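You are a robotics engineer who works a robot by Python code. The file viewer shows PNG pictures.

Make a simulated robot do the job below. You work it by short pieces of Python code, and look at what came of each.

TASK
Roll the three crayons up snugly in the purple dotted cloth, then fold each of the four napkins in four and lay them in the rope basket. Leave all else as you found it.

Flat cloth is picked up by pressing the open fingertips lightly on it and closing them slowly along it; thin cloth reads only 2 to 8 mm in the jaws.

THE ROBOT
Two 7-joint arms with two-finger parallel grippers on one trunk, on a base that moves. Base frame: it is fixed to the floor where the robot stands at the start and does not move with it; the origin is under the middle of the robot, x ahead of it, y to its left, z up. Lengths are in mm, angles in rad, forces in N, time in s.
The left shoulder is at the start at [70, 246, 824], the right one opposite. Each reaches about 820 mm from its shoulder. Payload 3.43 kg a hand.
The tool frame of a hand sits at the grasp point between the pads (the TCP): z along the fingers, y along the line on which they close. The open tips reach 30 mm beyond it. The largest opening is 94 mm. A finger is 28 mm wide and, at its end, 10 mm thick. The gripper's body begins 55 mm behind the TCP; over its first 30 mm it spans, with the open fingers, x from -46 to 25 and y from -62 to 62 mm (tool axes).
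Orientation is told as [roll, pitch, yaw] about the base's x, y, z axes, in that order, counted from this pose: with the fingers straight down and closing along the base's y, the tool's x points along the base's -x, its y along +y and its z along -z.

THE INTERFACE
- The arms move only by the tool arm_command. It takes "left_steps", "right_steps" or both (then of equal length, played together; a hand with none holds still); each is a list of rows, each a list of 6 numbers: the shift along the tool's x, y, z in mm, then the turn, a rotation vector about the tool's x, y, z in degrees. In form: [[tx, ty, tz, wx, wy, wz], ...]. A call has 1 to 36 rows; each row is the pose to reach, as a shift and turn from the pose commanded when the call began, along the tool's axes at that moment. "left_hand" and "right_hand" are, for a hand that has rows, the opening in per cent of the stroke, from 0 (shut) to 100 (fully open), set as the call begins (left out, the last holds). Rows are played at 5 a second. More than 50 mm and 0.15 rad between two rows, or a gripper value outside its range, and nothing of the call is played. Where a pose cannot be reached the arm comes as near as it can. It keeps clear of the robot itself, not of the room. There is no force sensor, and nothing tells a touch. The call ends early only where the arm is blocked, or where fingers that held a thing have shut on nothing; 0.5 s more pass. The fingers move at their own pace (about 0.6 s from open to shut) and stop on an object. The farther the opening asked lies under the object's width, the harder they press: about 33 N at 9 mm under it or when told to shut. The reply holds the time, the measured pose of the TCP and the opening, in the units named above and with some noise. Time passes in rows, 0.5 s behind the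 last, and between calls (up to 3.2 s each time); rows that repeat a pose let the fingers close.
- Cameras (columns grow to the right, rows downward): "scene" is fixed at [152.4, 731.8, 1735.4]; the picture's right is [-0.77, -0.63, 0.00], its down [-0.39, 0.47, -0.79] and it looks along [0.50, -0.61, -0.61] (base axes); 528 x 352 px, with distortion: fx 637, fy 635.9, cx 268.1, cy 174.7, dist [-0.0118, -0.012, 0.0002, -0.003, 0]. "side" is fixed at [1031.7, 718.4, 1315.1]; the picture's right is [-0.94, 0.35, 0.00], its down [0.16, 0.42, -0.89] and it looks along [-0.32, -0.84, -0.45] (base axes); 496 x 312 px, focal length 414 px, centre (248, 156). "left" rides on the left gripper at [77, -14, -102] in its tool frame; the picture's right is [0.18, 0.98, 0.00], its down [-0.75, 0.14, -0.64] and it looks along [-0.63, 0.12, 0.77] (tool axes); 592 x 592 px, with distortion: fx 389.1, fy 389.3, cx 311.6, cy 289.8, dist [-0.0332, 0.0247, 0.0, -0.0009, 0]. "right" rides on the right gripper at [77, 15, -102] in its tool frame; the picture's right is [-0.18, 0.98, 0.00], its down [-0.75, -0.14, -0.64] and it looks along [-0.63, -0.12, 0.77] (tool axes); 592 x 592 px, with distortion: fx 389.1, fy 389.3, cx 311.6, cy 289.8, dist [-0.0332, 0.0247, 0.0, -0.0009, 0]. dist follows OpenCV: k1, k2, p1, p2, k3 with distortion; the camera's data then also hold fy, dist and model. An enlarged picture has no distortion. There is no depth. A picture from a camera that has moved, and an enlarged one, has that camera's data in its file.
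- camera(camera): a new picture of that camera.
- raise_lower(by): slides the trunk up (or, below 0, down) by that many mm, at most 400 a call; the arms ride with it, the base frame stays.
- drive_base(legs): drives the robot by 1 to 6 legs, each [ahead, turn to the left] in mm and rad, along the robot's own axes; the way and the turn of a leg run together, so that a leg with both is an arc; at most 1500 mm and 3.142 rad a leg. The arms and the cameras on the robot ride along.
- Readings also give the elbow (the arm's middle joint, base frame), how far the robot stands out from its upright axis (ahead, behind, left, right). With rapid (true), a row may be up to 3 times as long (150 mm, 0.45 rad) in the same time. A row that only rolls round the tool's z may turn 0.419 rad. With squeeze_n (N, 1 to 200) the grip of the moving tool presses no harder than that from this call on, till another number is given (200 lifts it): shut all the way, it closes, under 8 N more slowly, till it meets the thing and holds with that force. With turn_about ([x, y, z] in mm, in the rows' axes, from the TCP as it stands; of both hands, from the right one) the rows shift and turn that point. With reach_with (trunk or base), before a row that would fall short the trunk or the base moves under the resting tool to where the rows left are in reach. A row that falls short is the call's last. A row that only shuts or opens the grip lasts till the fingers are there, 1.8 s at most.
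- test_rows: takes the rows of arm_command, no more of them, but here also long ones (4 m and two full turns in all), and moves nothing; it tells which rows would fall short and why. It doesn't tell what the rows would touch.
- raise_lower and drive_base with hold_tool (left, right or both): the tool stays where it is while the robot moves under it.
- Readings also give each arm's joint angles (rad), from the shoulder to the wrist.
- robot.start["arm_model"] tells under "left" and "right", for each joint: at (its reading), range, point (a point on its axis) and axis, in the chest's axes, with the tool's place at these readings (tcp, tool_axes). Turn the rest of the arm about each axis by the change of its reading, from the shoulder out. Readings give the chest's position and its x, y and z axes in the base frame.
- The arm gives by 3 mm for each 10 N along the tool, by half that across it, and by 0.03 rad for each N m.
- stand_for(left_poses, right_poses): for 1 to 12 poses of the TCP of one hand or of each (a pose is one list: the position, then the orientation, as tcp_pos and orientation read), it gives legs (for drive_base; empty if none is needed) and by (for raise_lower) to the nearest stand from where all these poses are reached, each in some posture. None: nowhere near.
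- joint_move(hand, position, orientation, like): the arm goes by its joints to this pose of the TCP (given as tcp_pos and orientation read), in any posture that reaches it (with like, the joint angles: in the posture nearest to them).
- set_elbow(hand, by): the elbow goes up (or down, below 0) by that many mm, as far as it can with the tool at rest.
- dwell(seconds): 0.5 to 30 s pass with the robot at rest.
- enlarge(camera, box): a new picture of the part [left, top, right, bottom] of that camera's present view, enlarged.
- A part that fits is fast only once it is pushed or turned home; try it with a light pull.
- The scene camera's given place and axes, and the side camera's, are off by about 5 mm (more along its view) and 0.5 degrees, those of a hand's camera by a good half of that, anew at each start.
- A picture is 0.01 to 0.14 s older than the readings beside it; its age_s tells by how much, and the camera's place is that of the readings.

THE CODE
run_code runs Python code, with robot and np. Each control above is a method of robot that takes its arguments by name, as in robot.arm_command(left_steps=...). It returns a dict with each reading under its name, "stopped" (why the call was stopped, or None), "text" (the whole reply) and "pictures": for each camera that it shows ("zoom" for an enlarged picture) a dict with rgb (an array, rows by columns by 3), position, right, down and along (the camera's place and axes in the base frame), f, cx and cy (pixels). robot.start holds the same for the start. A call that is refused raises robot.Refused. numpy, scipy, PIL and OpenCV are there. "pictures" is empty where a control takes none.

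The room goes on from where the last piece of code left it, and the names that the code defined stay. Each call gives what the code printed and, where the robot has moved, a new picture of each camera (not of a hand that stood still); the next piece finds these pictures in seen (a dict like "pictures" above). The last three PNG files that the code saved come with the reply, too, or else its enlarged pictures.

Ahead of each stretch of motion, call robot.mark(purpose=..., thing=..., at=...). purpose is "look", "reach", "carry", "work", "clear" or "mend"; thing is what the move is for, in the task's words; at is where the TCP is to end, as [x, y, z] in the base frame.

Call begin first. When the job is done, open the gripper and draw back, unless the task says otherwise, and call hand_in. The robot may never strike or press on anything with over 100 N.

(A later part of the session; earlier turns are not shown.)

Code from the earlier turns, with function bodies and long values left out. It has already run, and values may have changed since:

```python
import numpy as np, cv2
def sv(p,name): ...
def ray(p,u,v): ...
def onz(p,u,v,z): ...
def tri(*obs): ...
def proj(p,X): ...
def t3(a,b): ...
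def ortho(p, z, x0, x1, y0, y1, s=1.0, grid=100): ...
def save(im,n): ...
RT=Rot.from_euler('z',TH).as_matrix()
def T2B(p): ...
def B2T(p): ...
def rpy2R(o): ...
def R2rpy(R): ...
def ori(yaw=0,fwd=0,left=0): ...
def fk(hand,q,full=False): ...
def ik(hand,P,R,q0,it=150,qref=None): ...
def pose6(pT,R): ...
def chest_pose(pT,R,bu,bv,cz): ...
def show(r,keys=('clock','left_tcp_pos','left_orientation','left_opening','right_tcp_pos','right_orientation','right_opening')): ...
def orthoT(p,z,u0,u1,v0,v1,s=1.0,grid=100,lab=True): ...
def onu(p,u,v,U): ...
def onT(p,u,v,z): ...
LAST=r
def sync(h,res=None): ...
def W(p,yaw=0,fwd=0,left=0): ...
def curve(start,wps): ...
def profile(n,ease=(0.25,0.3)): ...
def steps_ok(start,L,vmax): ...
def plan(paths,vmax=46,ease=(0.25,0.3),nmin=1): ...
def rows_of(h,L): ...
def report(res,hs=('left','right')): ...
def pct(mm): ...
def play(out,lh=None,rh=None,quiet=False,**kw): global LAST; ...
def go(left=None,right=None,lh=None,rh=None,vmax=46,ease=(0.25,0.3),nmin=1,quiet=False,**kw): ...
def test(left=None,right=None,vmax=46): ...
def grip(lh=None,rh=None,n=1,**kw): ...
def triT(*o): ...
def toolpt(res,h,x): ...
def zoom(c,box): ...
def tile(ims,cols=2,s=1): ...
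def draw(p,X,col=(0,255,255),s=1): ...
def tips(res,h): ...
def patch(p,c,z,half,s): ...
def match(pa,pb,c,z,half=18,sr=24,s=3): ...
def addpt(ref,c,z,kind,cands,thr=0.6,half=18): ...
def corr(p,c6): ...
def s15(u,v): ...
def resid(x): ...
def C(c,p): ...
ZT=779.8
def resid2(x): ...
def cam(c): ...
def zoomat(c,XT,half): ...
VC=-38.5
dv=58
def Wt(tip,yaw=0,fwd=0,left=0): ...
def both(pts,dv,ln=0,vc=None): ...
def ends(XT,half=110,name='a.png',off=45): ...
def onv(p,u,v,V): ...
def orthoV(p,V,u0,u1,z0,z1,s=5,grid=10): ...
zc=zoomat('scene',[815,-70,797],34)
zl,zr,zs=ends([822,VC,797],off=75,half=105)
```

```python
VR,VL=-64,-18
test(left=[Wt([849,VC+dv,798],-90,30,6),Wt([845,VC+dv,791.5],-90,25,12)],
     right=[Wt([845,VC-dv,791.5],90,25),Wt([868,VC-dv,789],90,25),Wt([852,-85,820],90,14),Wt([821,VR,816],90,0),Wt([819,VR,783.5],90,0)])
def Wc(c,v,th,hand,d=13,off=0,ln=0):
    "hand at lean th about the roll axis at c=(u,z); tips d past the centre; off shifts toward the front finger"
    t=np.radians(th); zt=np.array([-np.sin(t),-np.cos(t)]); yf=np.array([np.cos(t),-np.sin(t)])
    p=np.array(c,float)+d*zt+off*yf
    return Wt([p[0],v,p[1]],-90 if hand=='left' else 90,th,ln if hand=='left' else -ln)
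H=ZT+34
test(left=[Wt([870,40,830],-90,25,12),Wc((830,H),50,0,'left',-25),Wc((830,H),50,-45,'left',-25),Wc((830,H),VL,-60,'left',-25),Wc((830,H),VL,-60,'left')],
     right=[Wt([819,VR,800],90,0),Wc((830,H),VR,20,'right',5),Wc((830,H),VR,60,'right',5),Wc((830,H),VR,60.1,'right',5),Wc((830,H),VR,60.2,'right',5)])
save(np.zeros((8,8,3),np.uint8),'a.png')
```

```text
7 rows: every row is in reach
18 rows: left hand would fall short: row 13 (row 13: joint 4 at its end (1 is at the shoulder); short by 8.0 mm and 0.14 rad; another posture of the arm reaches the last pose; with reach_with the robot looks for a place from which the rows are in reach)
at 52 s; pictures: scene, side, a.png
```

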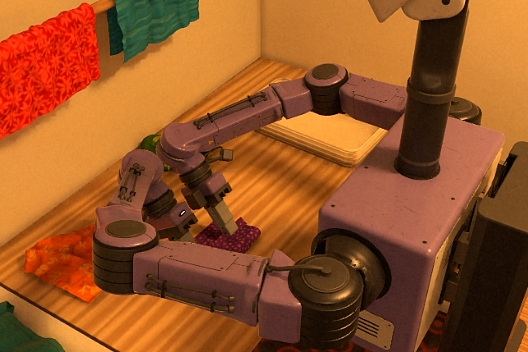

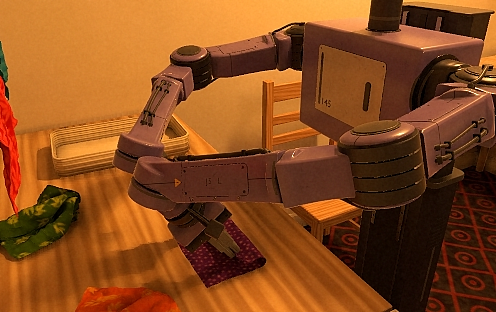

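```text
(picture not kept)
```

```python
for U in (855,870):
    c0=(U,H)
    test(left=[Wt([870,40,830],-90,25,12),Wc(c0,45,0,'left',-25),Wc(c0,25,-40,'left',-25),Wc(c0,VL,-60,'left',-20),Wc(c0,VL,-60,'left'),Wc(c0,VL,-60.1,'left'),Wc(c0,VL,-30,'left'),Wc(c0,VL,0,'left'),Wc(c0,VL,30,'left'),Wc(c0,VL,60,'left'),Wc(c0,VL,60.1,'left')],
     right=[Wt([819,VR,800],90,0),Wc(c0,VR,20,'right',5),Wc(c0,VR,60,'right',5),Wc(c0,VR,60.1,'right',5),Wc(c0,VR,60.2,'right',5),Wc(c0,VR,60,'right',-22),Wc(c0,VR-50,35,'right',-25),Wc(c0,VR-65,0,'right',-25),Wc(c0,VR-45,-35,'right',-25),Wc(c0,VR,-60,'right',-20),Wc(c0,VR,-60,'right')])
for U in (855,870):
  for cz in (1090,1130):
    for th,d in ((-60,-20),(-60,13),(60,13),(60,-22)):
        P,R=Wc((U,H),VL,th,'left',d); q,ep,er,pts=ik('left',B2T(P)-[418.6,-54.8,cz],RT.T@R,LAST['left_joint angles'],qref=np.array(LAST['left_joint angles']))
        print(U,cz,th,d,round(ep),q.round(2),(pts[5]+[418.6,-54.8,cz]).round())
```

```text
36 rows: right hand would fall short: row 16 (row 16: joint 6 at its end (1 is at the shoulder); short by 21.0 mm and 0.017 rad; another posture of the arm reaches the last pose; with reach_with the robot looks for a place from which the rows are in reach)
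36 rows: right hand would fall short: row 15, 16 (row 15: joint 6 at its end (1 is at the shoulder); short by 2.0 mm and 0.07 rad; another posture of the arm reaches the last pose; with reach_with the robot looks for a place from which the rows are in reach)
855 1090 -60 -20 0 [ 1.52  0.36  1.04  2.32 -2.1  -2.22  1.35] [647. -18. 934.]
855 1090 -60 13 0 [ 1.52  0.37  1.02  2.23 -2.22 -2.07  1.25] [676. -18. 917.]
855 1090 60 13 0 [ 1.44 -0.04  1.08  0.66  0.54 -2.71  0.28] [1034.  -18.  917.]
855 1090 60 -22 140 [ 0.31 -0.29  2.45  0.45  2.2  -2.82  2.84] [765. -67. 591.]
855 1130 -60 -20 0 [ 1.47  0.31  0.96  2.24 -2.2  -2.17  1.38] [647. -18. 934.]
855 1130 -60 13 0 [ 1.47  0.31  0.94  2.15 -2.3  -2.02  1.29] [676. -18. 917.]
855 1130 60 13 0 [ 1.31 -0.14  1.08  0.43  0.56 -2.83  0.29] [1034.  -18.  917.]
855 1130 60 -22 107 [ 0.35 -0.38  2.55  0.19  2.15 -2.84  2.98] [736. -95. 633.]
870 1090 -60 -20 0 [ 1.53  0.37  1.05  2.29 -2.15 -2.15  1.28] [662. -18. 934.]
870 1090 -60 13 0 [ 1.53  0.38  1.03  2.2  -2.25 -2.    1.19] [691. -18. 917.]
870 1090 60 13 127 [ 0.37 -0.38  2.55  0.16  2.19 -2.84  2.98] [734. -88. 586.]
870 1090 60 -22 128 [ 0.31 -0.29  2.55  0.48  2.11 -2.84  2.98] [765. -73. 593.]
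870 1130 -60 -20 0 [ 1.48  0.32  0.96  2.21 -2.24 -2.1   1.33] [662. -18. 934.]
870 1130 -60 13 0 [ 1.48  0.32  0.95  2.11 -2.33 -1.96  1.24] [691. -18. 917.]
870 1130 60 13 111 [ 0.3  -0.38  2.55  0.18  2.15 -2.84  2.98] [708. -94. 619.]
870 1130 60 -22 109 [ 0.28 -0.29  2.55  0.49  2.13 -2.84  2.98] [749. -74. 626.]
at 52 s; pictures: scene, side
```

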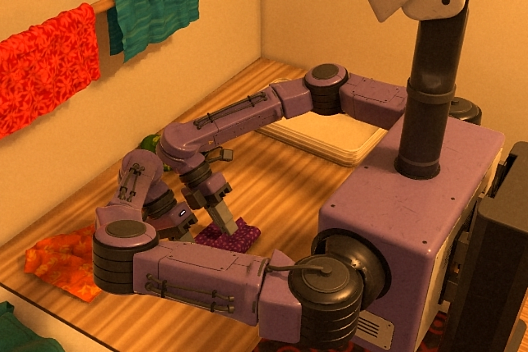

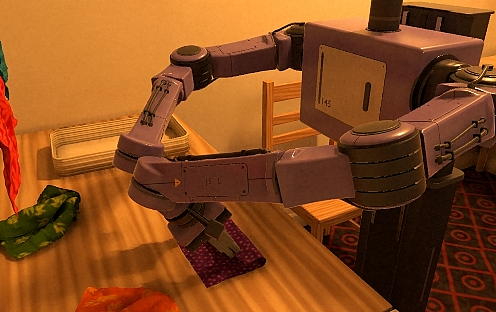

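```python
def swing(c0,hand,a=60,b=-60):
    s=1 if hand=='left' else -1; v=VL if hand=='left' else VR
    return [Wc(c0,v,a-1,hand,-14),Wc(c0,v+s*40,35,hand,-25),Wc(c0,v+s*62,0,hand,-25),Wc(c0,v+s*35,-35,hand,-24),Wc(c0,v+s*2,b+2,hand,-18),Wc(c0,v,b,hand)]
def turn(c0,hand,a=-60,b=60):
    v=VL if hand=='left' else VR
    return [Wc(c0,v,t,hand) for t in np.linspace(a,b,6)]
for U in (825,835,845):
    c0=(U,H); print(U,end=' ')
    test(left=[Wt([870,40,830],-90,25,12)]+swing(c0,'left')[2:]+turn(c0,'left')+swing(c0,'left'),
     right=[Wt([819,VR,800],90,0),Wc(c0,VR,20,'right',5),Wc(c0,VR,40,'right',5),Wc(c0,VR,60,'right',5),Wc(c0,VR,60.2,'right',5)]+swing(c0,'right')+turn(c0,'right'))
save(np.zeros((8,8,3),np.uint8),'a.png')
```

```text
825 56 rows: every row is in reach
835 56 rows: every row is in reach
845 56 rows: every row is in reach
at 52 s; pictures: scene, side, a.png
```

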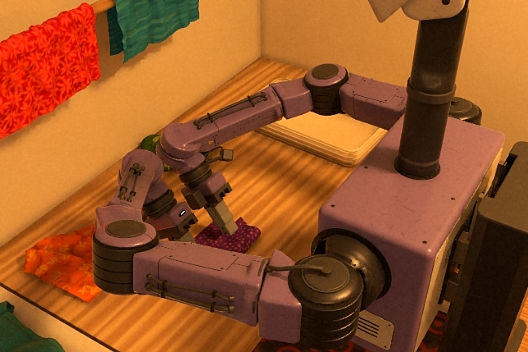

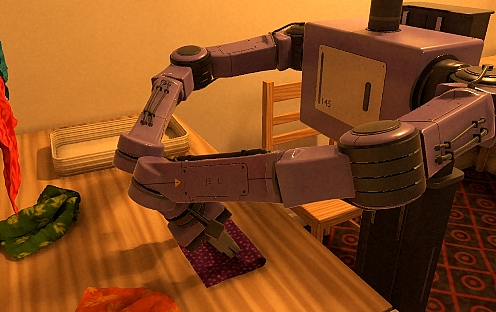

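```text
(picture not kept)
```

```python
r=go(left=[Wt([850,VC+dv,799],-90,30,6),Wt([846,VC+dv,791.5],-90,25,12)],right=[Wt([850,VC-dv,799],90,30),Wt([846,VC-dv,791.5],90,25)],vmax=12,quiet=True)
r=go(right=[Wt([847,VC-dv,791],90,25),Wt([860,VC-dv,790.5],90,25),Wt([874,VC-dv,792],90,22),Wt([872,VC-dv+4,812],90,18)],rh=12,vmax=12,ease=(0.5,0.0),quiet=True,squeeze_n=200)
robot.mark(purpose='reach',thing='crayons in the purple dotted cloth',at=T2B([819,VR,813.5]).tolist())
r=go(right=[Wt([850,-82,824],90,10),Wt([822,VR,820],90,0),Wt([819.5,VR,812],90,0)],rh=46,vmax=22,ease=(0,0.5))
zl,zr,zs=ends([830,VC,797],off=75,half=130)
```

```text
right T [819.1 -64.2 842.3] err [-0.4 -0.2  0.3] rot [-0.   0.1  0. ] open 46.0 q [ 1.58  0.41  1.4   1.91 -1.1  -1.69  0.44] elb [ 765. -391. 1088.]
t 57.9 chest z 1089.4
at 58 s; pictures: scene, right, left, side, a.png, b.png
```

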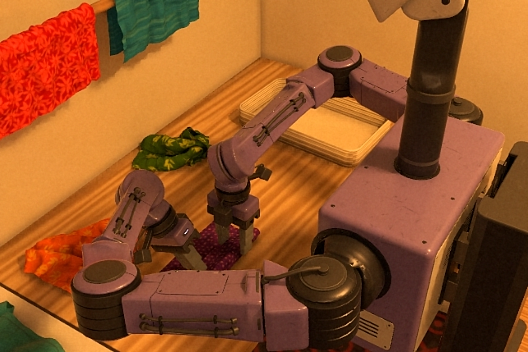

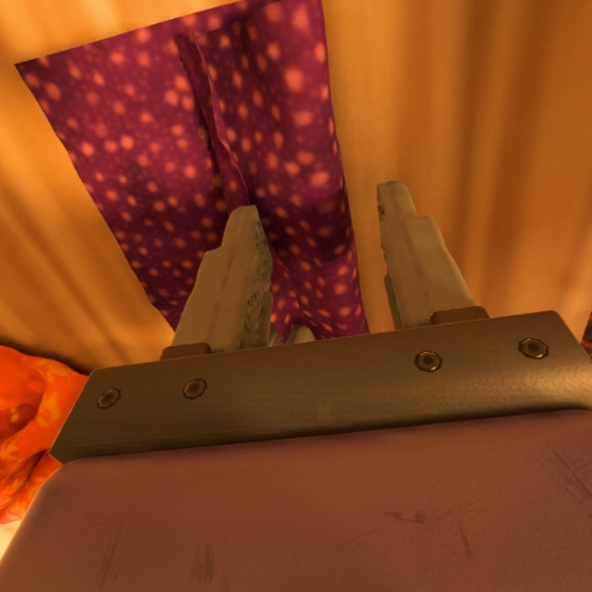

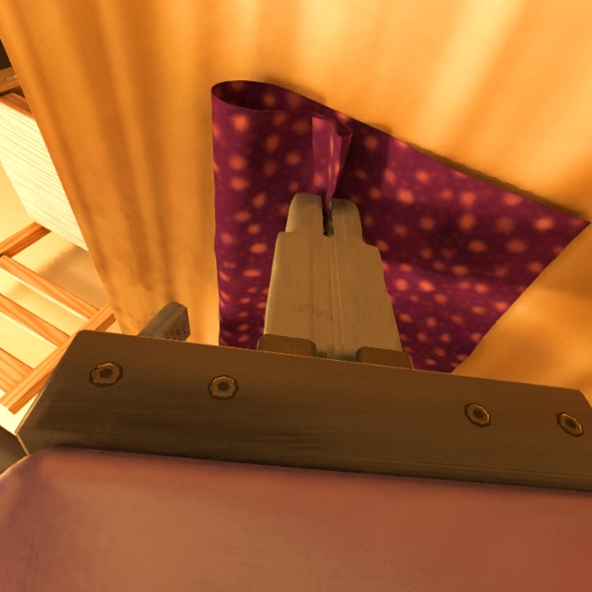

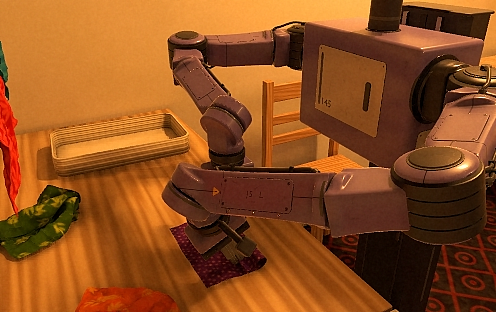

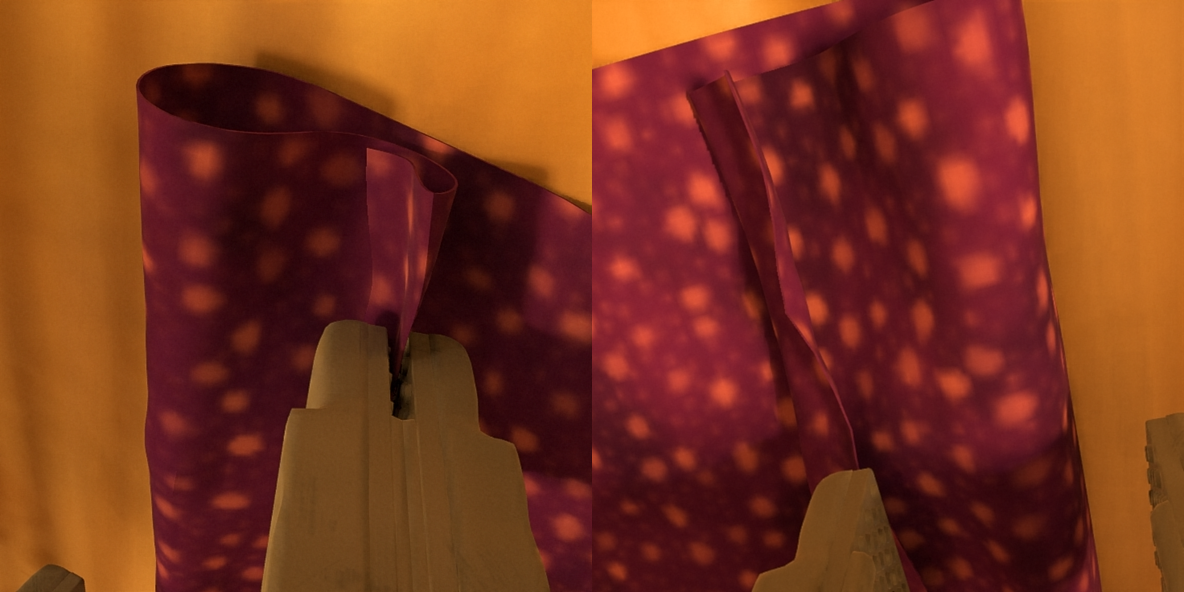

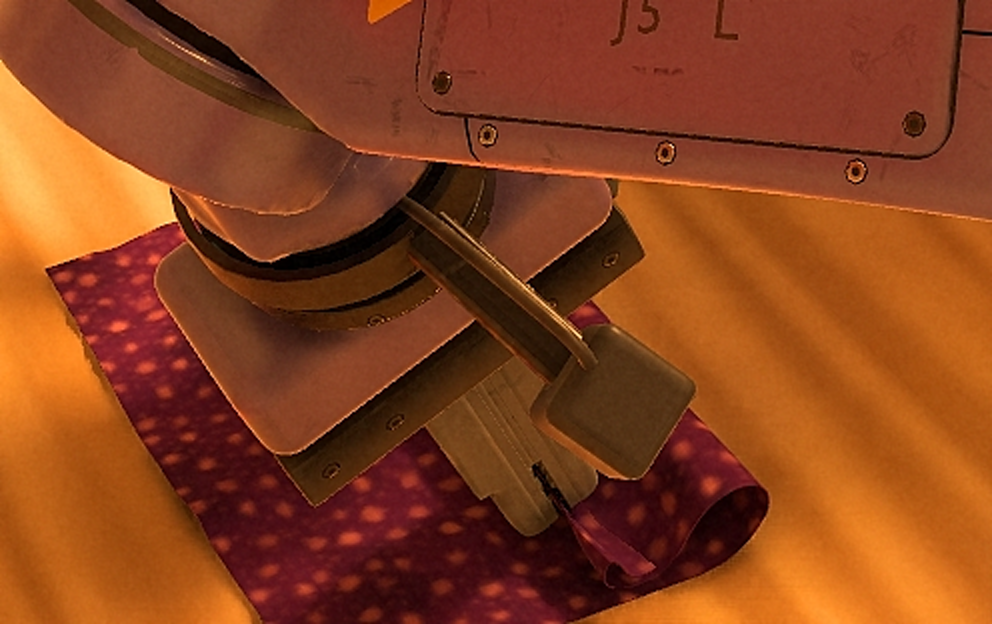

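```python
def bright(im,g=0.6): return (255*(im/255.)**g).astype(np.uint8)
zr=C('right',zoom('right',[100,0,460,360])); zc=zoomat('scene',[825,-80,797],30)
save(tile([bright(orthoT(zr,792,780,890,-160,10,5,grid=10)),orthoV(zs,61,780,890,765,840,6),bright(cv2.resize(zc['rgb'],None,fx=1.5,fy=1.5,interpolation=cv2.INTER_CUBIC)),orthoV(zc,-138,780,890,765,840,6)],2),'a.png')
```

```text
at 58 s; pictures: a.png
```

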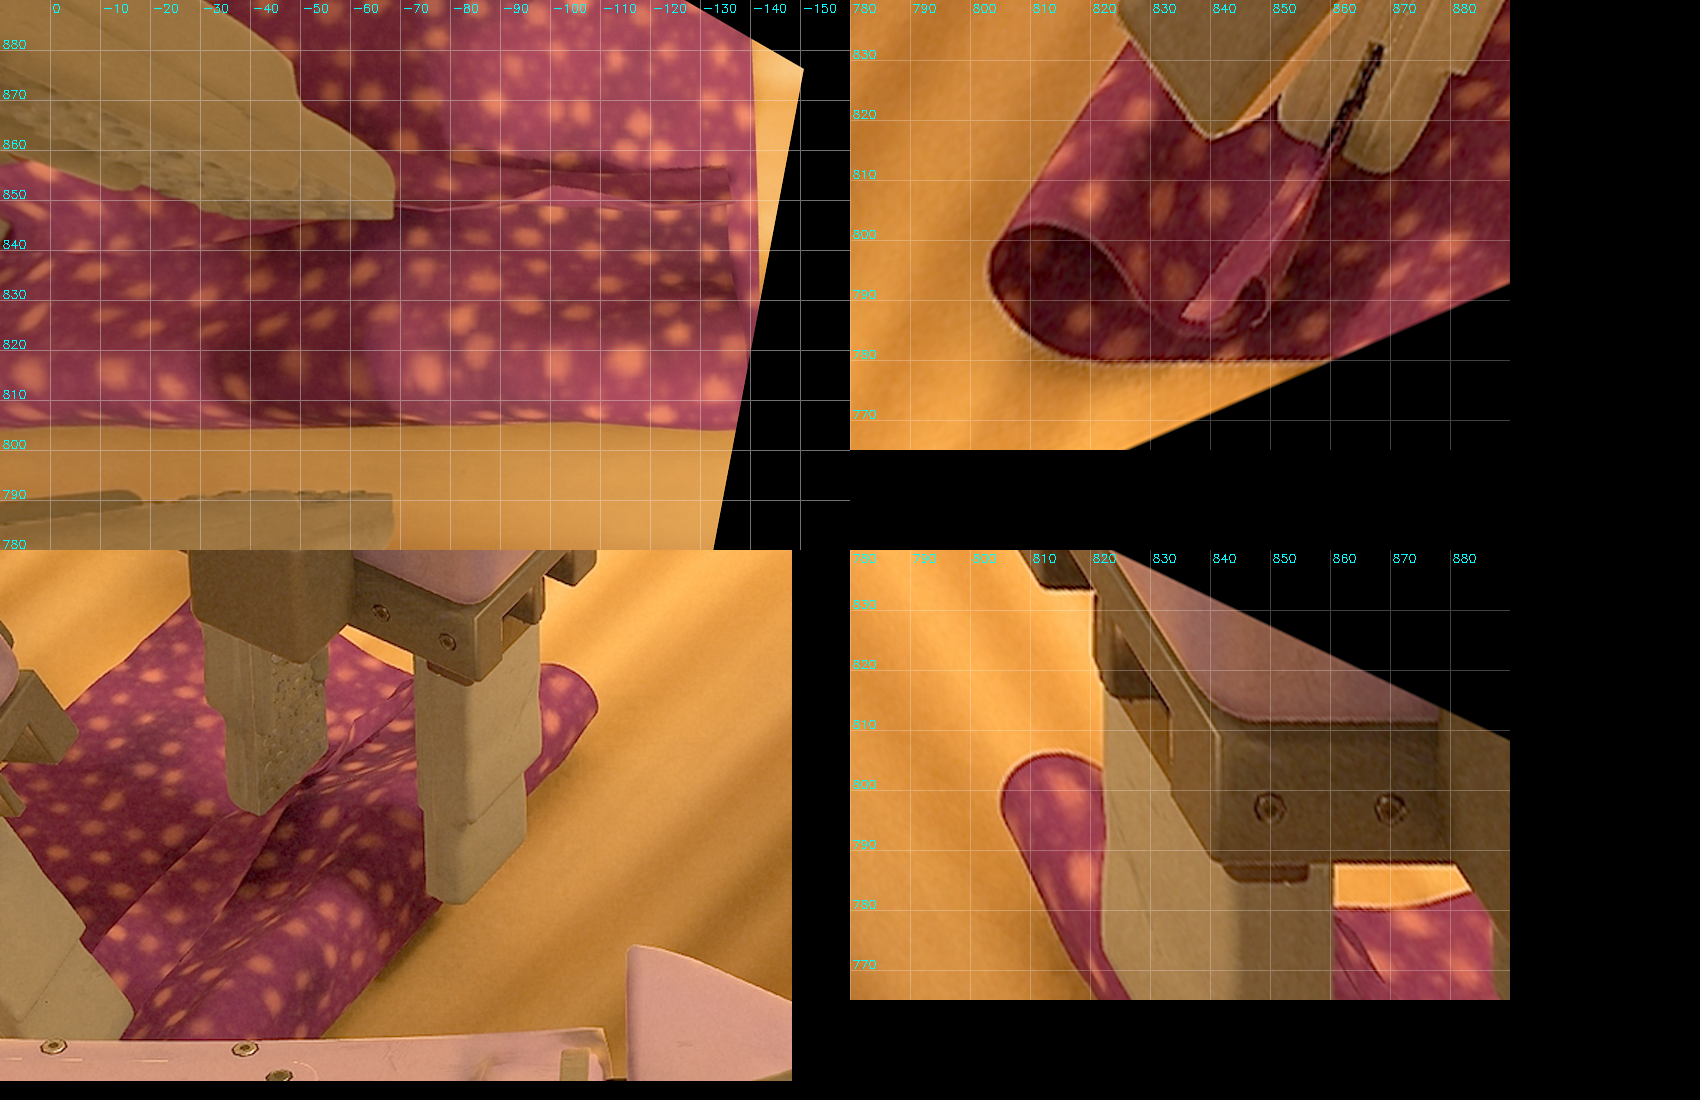

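```python
r=go(right=[Wt([809,VR,808],90),Wt([809,VR,800],90),Wt([814.5,VR,790],90),Wt([817.5,VR,783.5],90)],vmax=10,quiet=True)
r=go(right=[Wt([820.5,VR,783.5],90)],rh=0,squeeze_n=7,nmin=4)
if r['right_opening']>38: r=grip(rh=0)
zl,zr,zs=ends([830,VC,797],off=65,half=140)
```

```text
right T [820.5 -64.4 814.8] err [-0.  -0.4  1.3] rot [0.1 0.  0. ] open 22.0 q [ 1.52  0.41  1.38  1.88 -1.18 -1.65  0.42] elb [ 764. -389. 1071.]
t 62.1 chest z 1089.2
at 62 s; pictures: scene, right, side, a.png, b.png
```

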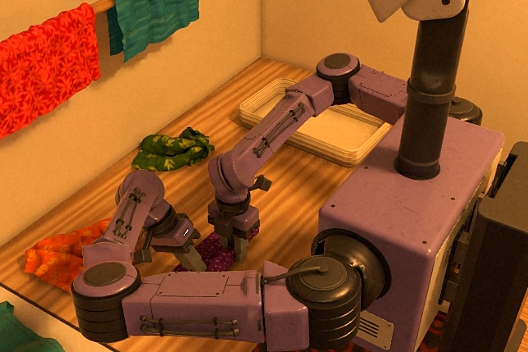

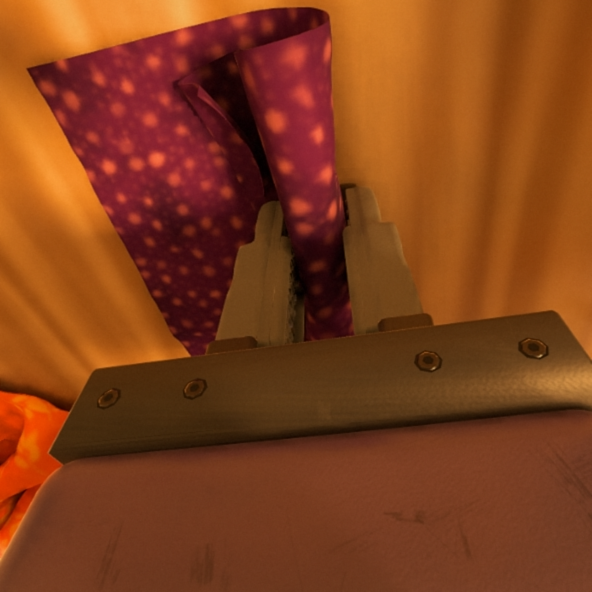

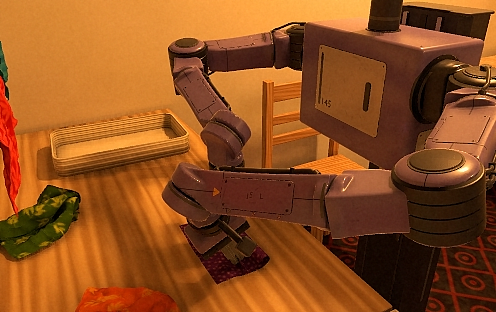

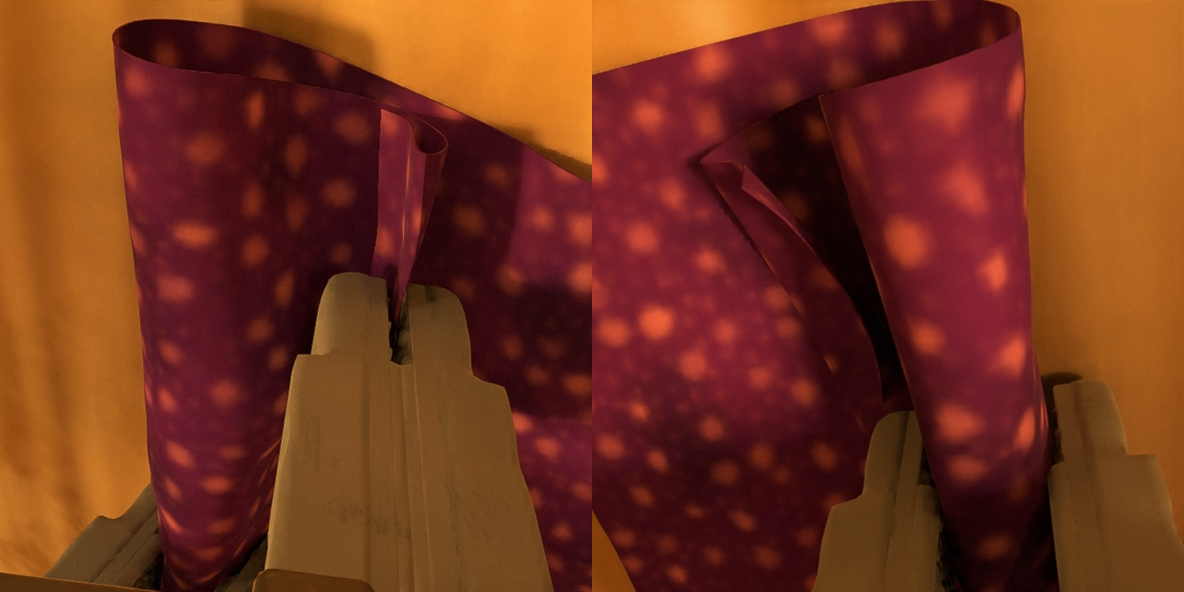

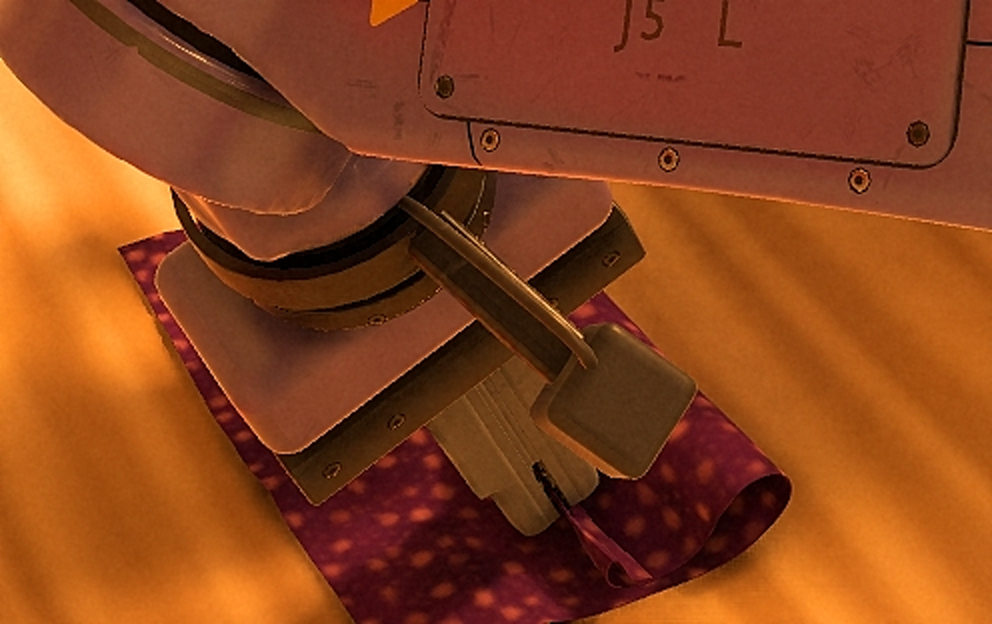

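```python
zc=zoomat('scene',[822,-75,800],27); zl2=C('left',zoom('left',[150,220,350,420])); pr=cam('right'); pl=cam('left')
save(tile([bright(cv2.resize(zc['rgb'],None,fx=1.5,fy=1.5,interpolation=cv2.INTER_CUBIC)),bright(zl2['rgb']),orthoV(zr,-138,780,890,765,840,6),orthoV(zl2,-50,780,890,765,840,6)],2),'a.png')
save(tile([bright(orthoT(pr,781,770,950,-160,80,3.4,grid=20)),bright(orthoT(pl,781,770,950,-160,80,3.4,grid=20))],2),'b.png')
```

```text
at 62 s; pictures: a.png, b.png
```

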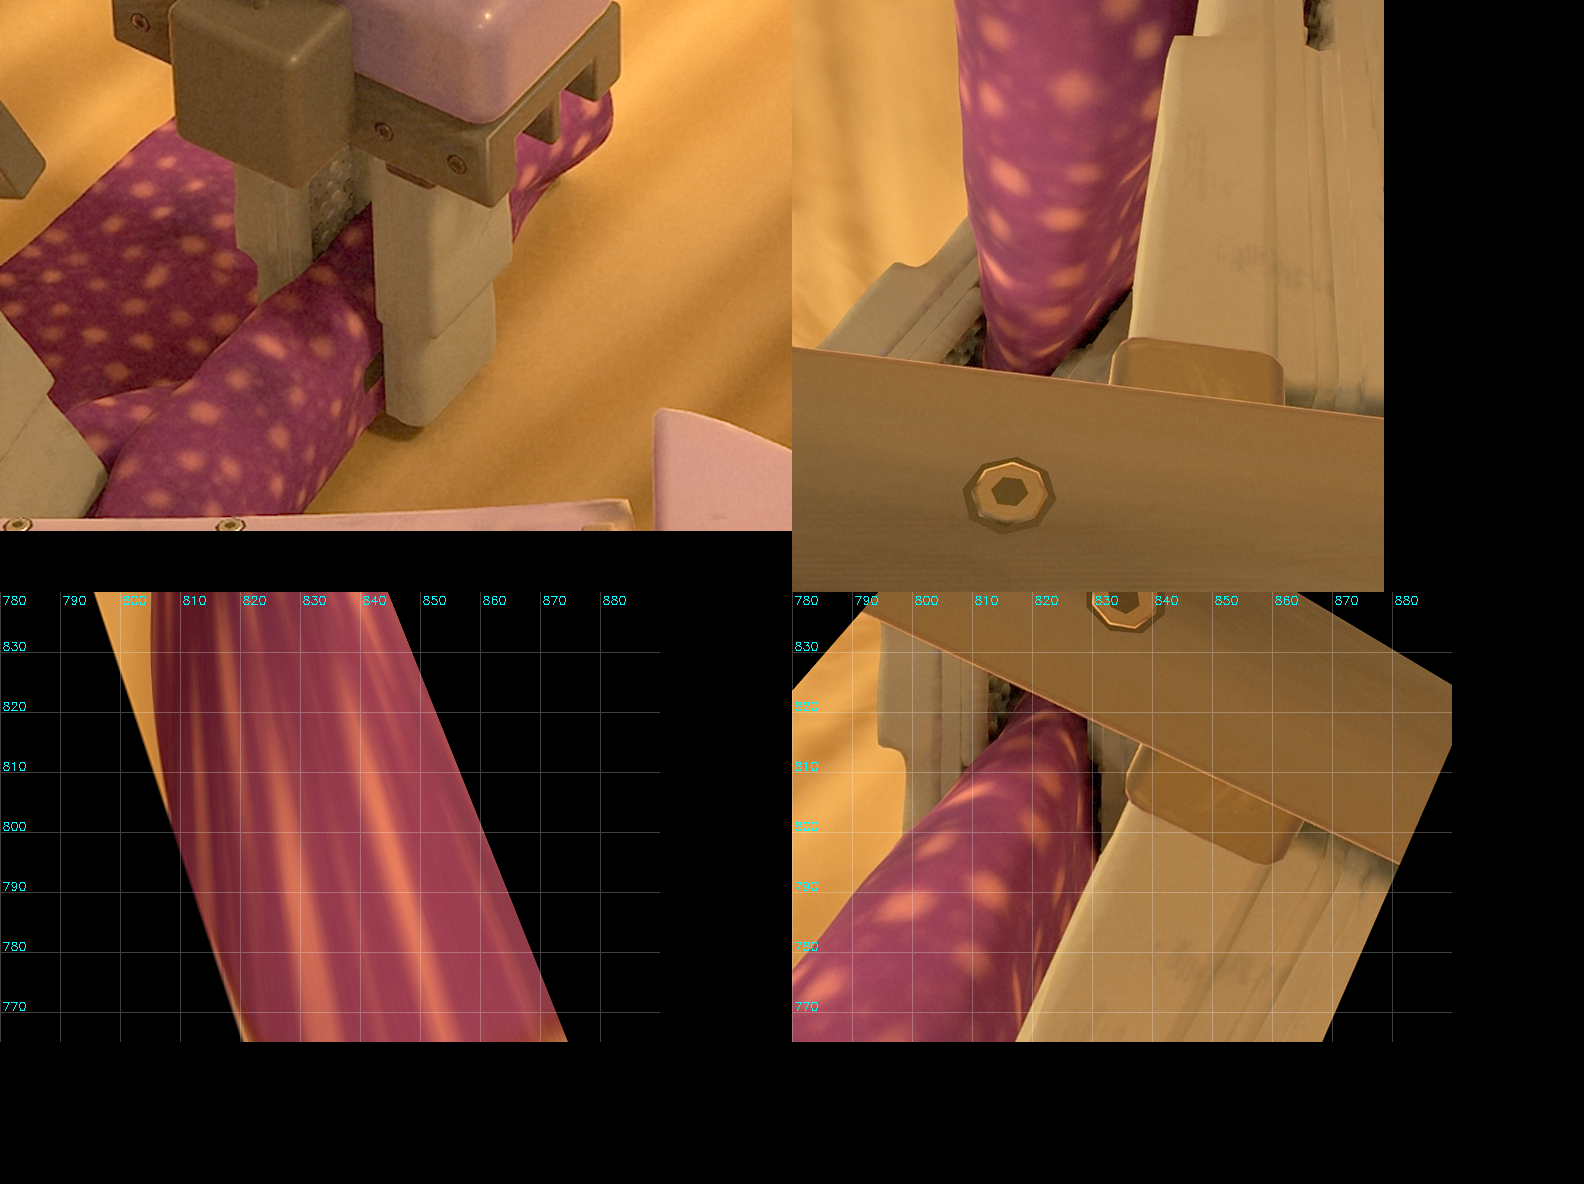

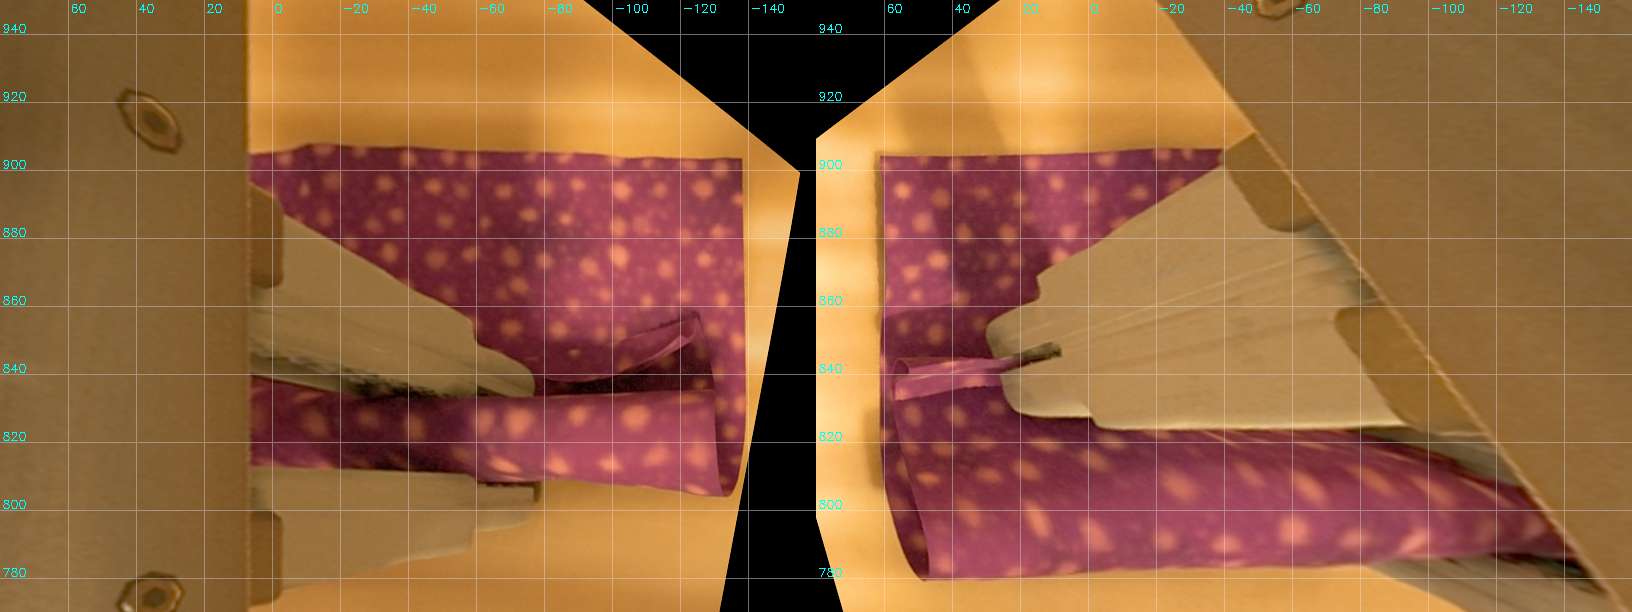

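```python
robot.mark(purpose='work',thing='crayons in the purple dotted cloth',at=T2B([828,VR,845]).tolist())
r=go(left=[Wt([847,VC+dv,791.5],-90,25,12),Wt([858,VC+dv+1,791.5],-90,25,12),Wt([866,VC+dv+8,800],-90,22,14)],lh=14,vmax=10,ease=(0.5,0.0),quiet=True)
r=go(left=[Wt([858,50,826],-90,10,22),Wt([835,70,835],-90,0,30)],right=[Wt([823,VR,800],90),Wt([830,VR,818],90)],lh=46,vmax=14)
zl=zoomat('left',[835,20,815],150); zr=zoomat('right',[835,-110,815],150); zs=zoomat('side',[835,10,810],42)
save(tile([bright(zl['rgb']),bright(zr['rgb']),bright(cv2.resize(zs['rgb'],None,fx=1.2,fy=1.2)),orthoV(zs,59,790,900,770,865,5.3)],2),'a.png')
```

```text
left T [835.3  84.6 861.2] err [ 0.3 -0.4  0.2] rot [-0.  -0.1 -0.2] open 46.0 q [ 1.43  1.15  1.53  2.15 -1.07 -1.21 -0.34] elb [ 632.  444. 1068.]
right T [829.6 -64.4 847.7] err [-0.4 -0.4 -0.3] rot [ 0.1 -0.  -0. ] open 19.4 q [ 1.59  0.41  1.41  1.88 -1.09 -1.7   0.41] elb [ 765. -390. 1090.]
t 66.2 chest z 1089.7
at 66 s; pictures: scene, right, left, side, a.png
```

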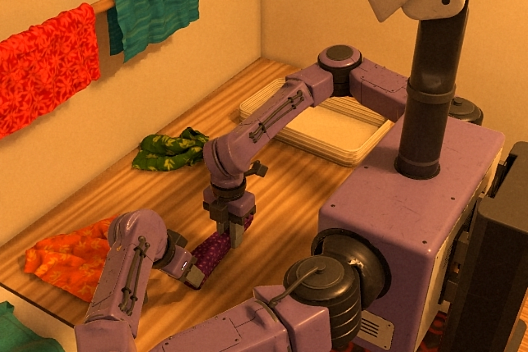

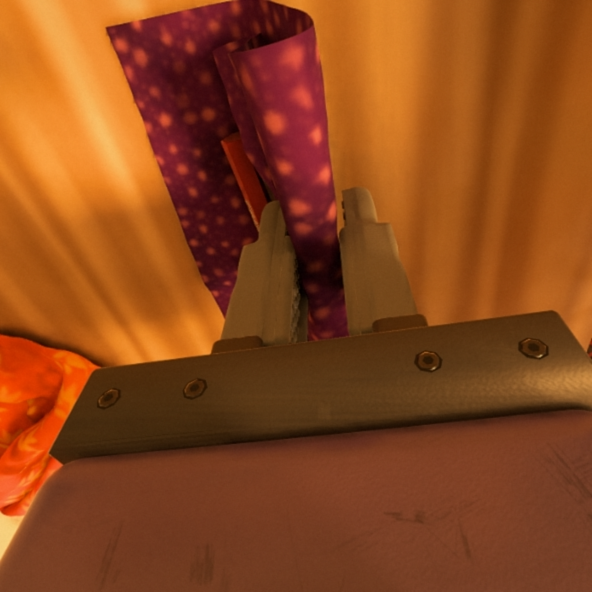

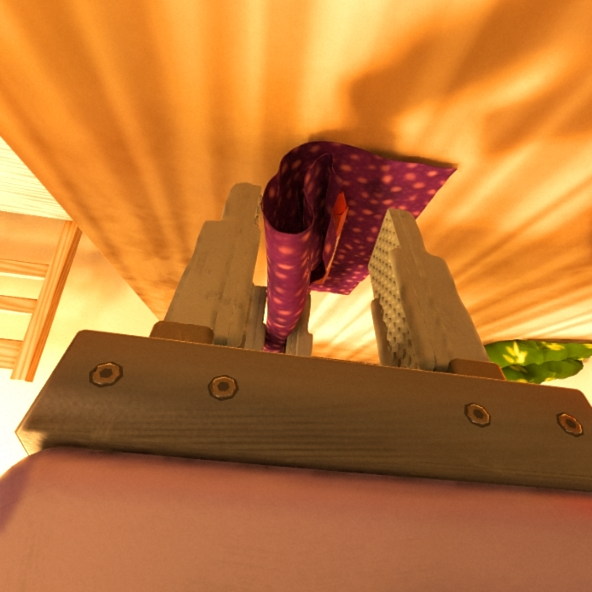

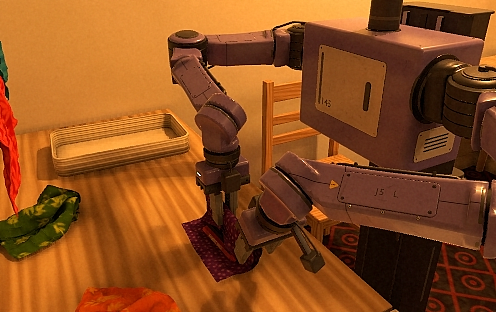

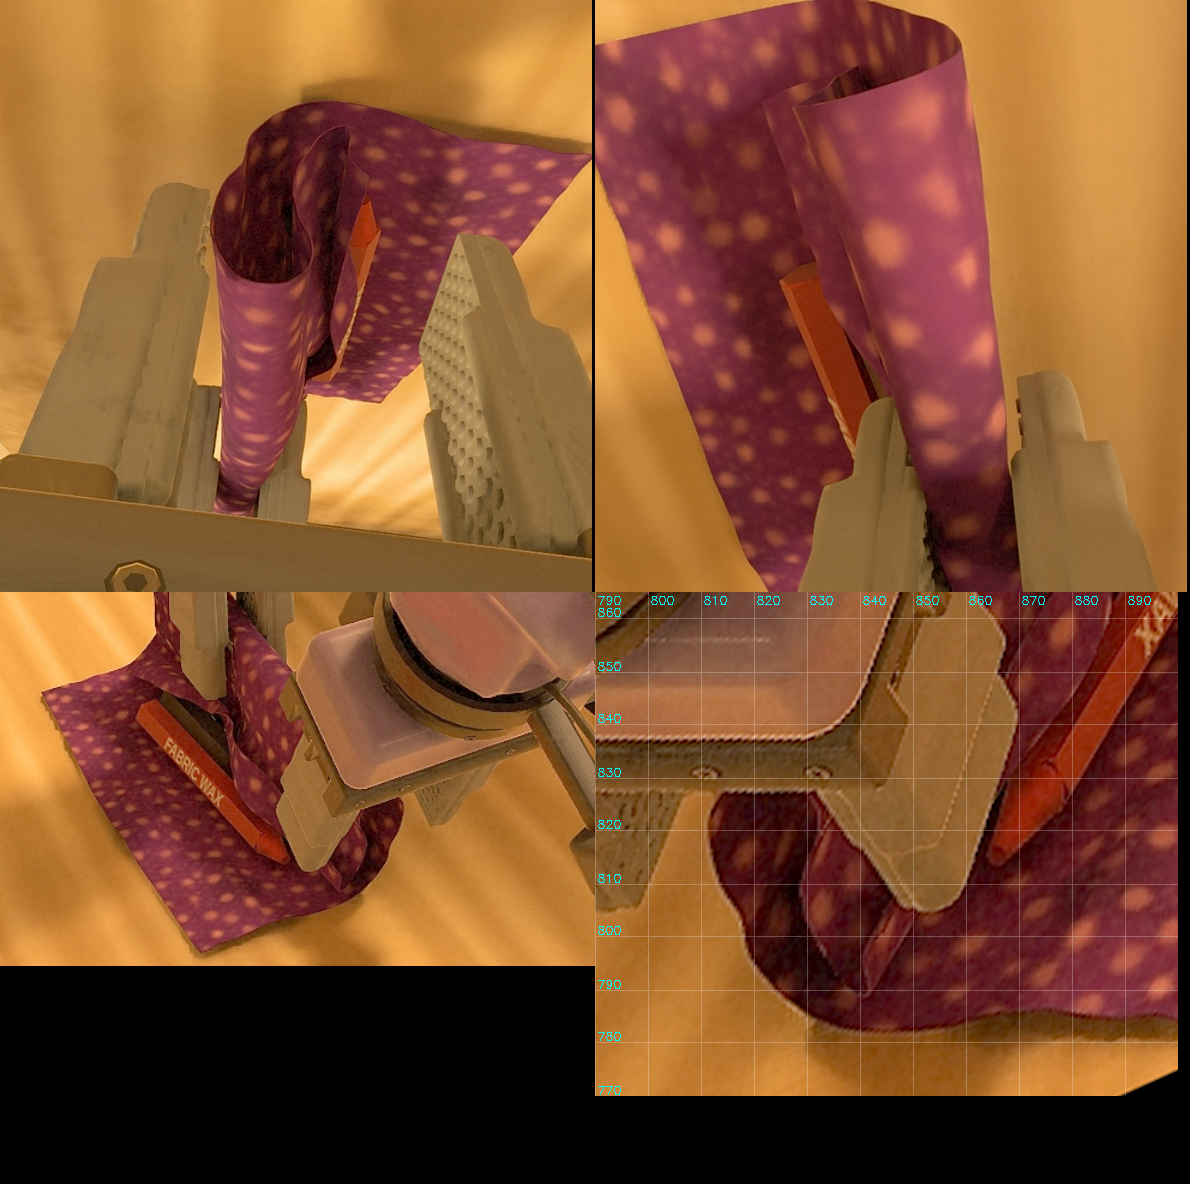

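```python
zl=zoomat('left',[832,-10,805],75); zs=zoomat('side',[835,-40,800],28); zc=zoomat('scene',[830,-40,810],36)
save(tile([bright(zl['rgb'],0.45),bright(cv2.resize(zs['rgb'],None,fx=1.8,fy=1.8,interpolation=cv2.INTER_CUBIC)),bright(cv2.resize(zc['rgb'],None,fx=1.6,fy=1.6,interpolation=cv2.INTER_CUBIC)),bright(orthoT(zr,788,790,900,-150,0,5,grid=10))],2),'a.png')
```

```text
at 66 s; pictures: a.png
```

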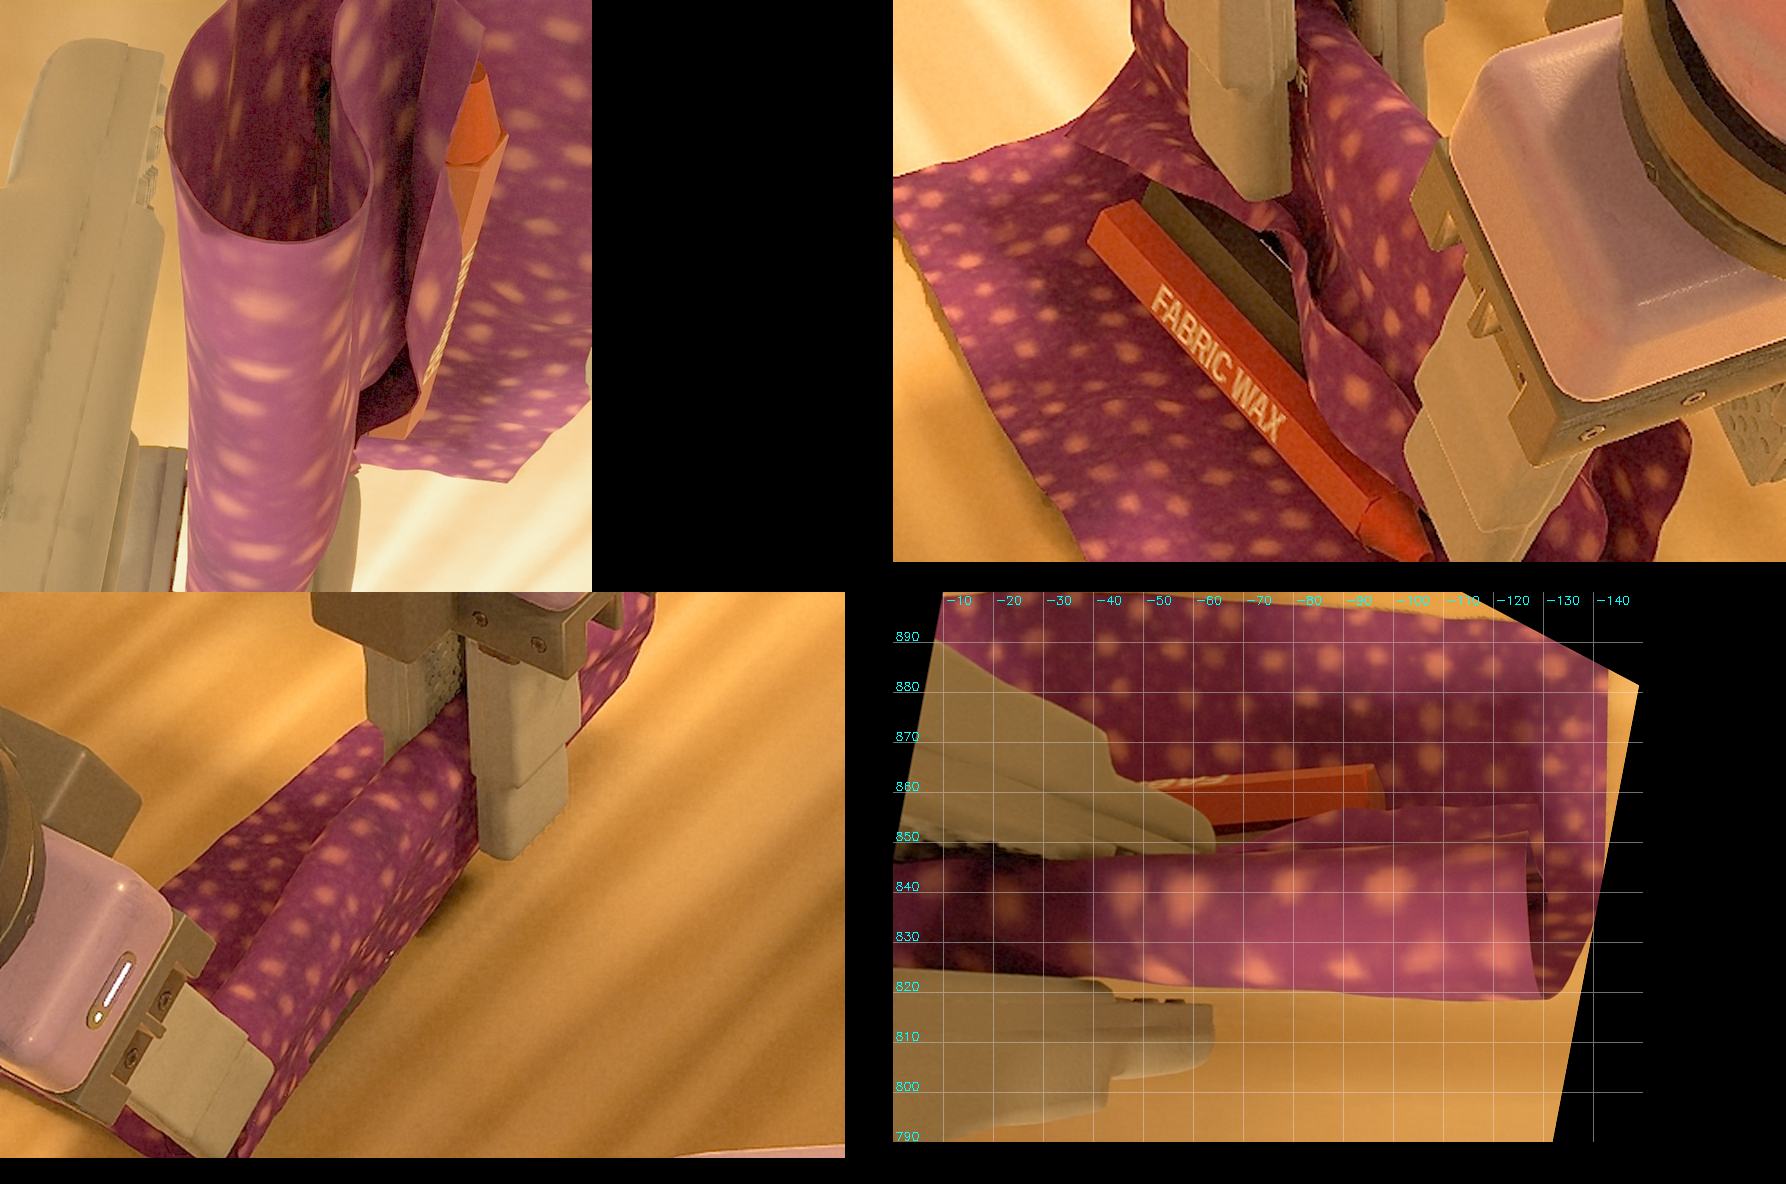

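```python
zc2=zoomat('scene',[820,-30,805],22)
def orthoU(p,U,v0,v1,z0,z1,s=5,grid=10):
    zz=np.arange(z1,z0,-1/s); vs=np.arange(v1,v0,-1/s); Z,V=np.meshgrid(zz,vs,indexing='ij')
    P=np.stack([np.full(V.size,float(U)),V.ravel(),Z.ravel()],-1)@RT.T
    uv=proj(p,P).astype(np.float32)
    im=np.ascontiguousarray(cv2.remap(p['rgb'],uv[:,0].reshape(V.shape),uv[:,1].reshape(V.shape),cv2.INTER_CUBIC)); im=bright(im,0.65); ov=im.copy()
    for a in np.arange(np.ceil(z0/grid)*grid,z1,grid):
        k=int(round((z1-a)*s)); cv2.line(ov,(0,k),(im.shape[1],k),(255,255,255),1)
        for I in (im,ov): cv2.putText(I,str(int(a)),(2,k-2),0,0.4,(0,255,255),1)
    for a in np.arange(np.ceil(v0/grid)*grid,v1,grid):
        k=int(round((v1-a)*s)); cv2.line(ov,(k,0),(k,im.shape[0]),(255,255,255),1)
        for I in (im,ov): cv2.putText(I,str(int(a)),(k+2,12),0,0.4,(0,255,255),1)
    return cv2.addWeighted(im,0.8,ov,0.2,0)
zs2=zoomat('side',[845,-40,800],40)
save(tile([orthoU(zc,819,-150,70,770,870,4,20),bright(cv2.resize(zc2['rgb'],None,fx=1.5,fy=1.5,interpolation=cv2.INTER_CUBIC)),bright(orthoT(zs2,788,800,920,-150,70,4,grid=20)),orthoU(zs2,846,-150,70,770,870,4,20)],2),'a.png')
```

```text
at 66 s; pictures: a.png
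```

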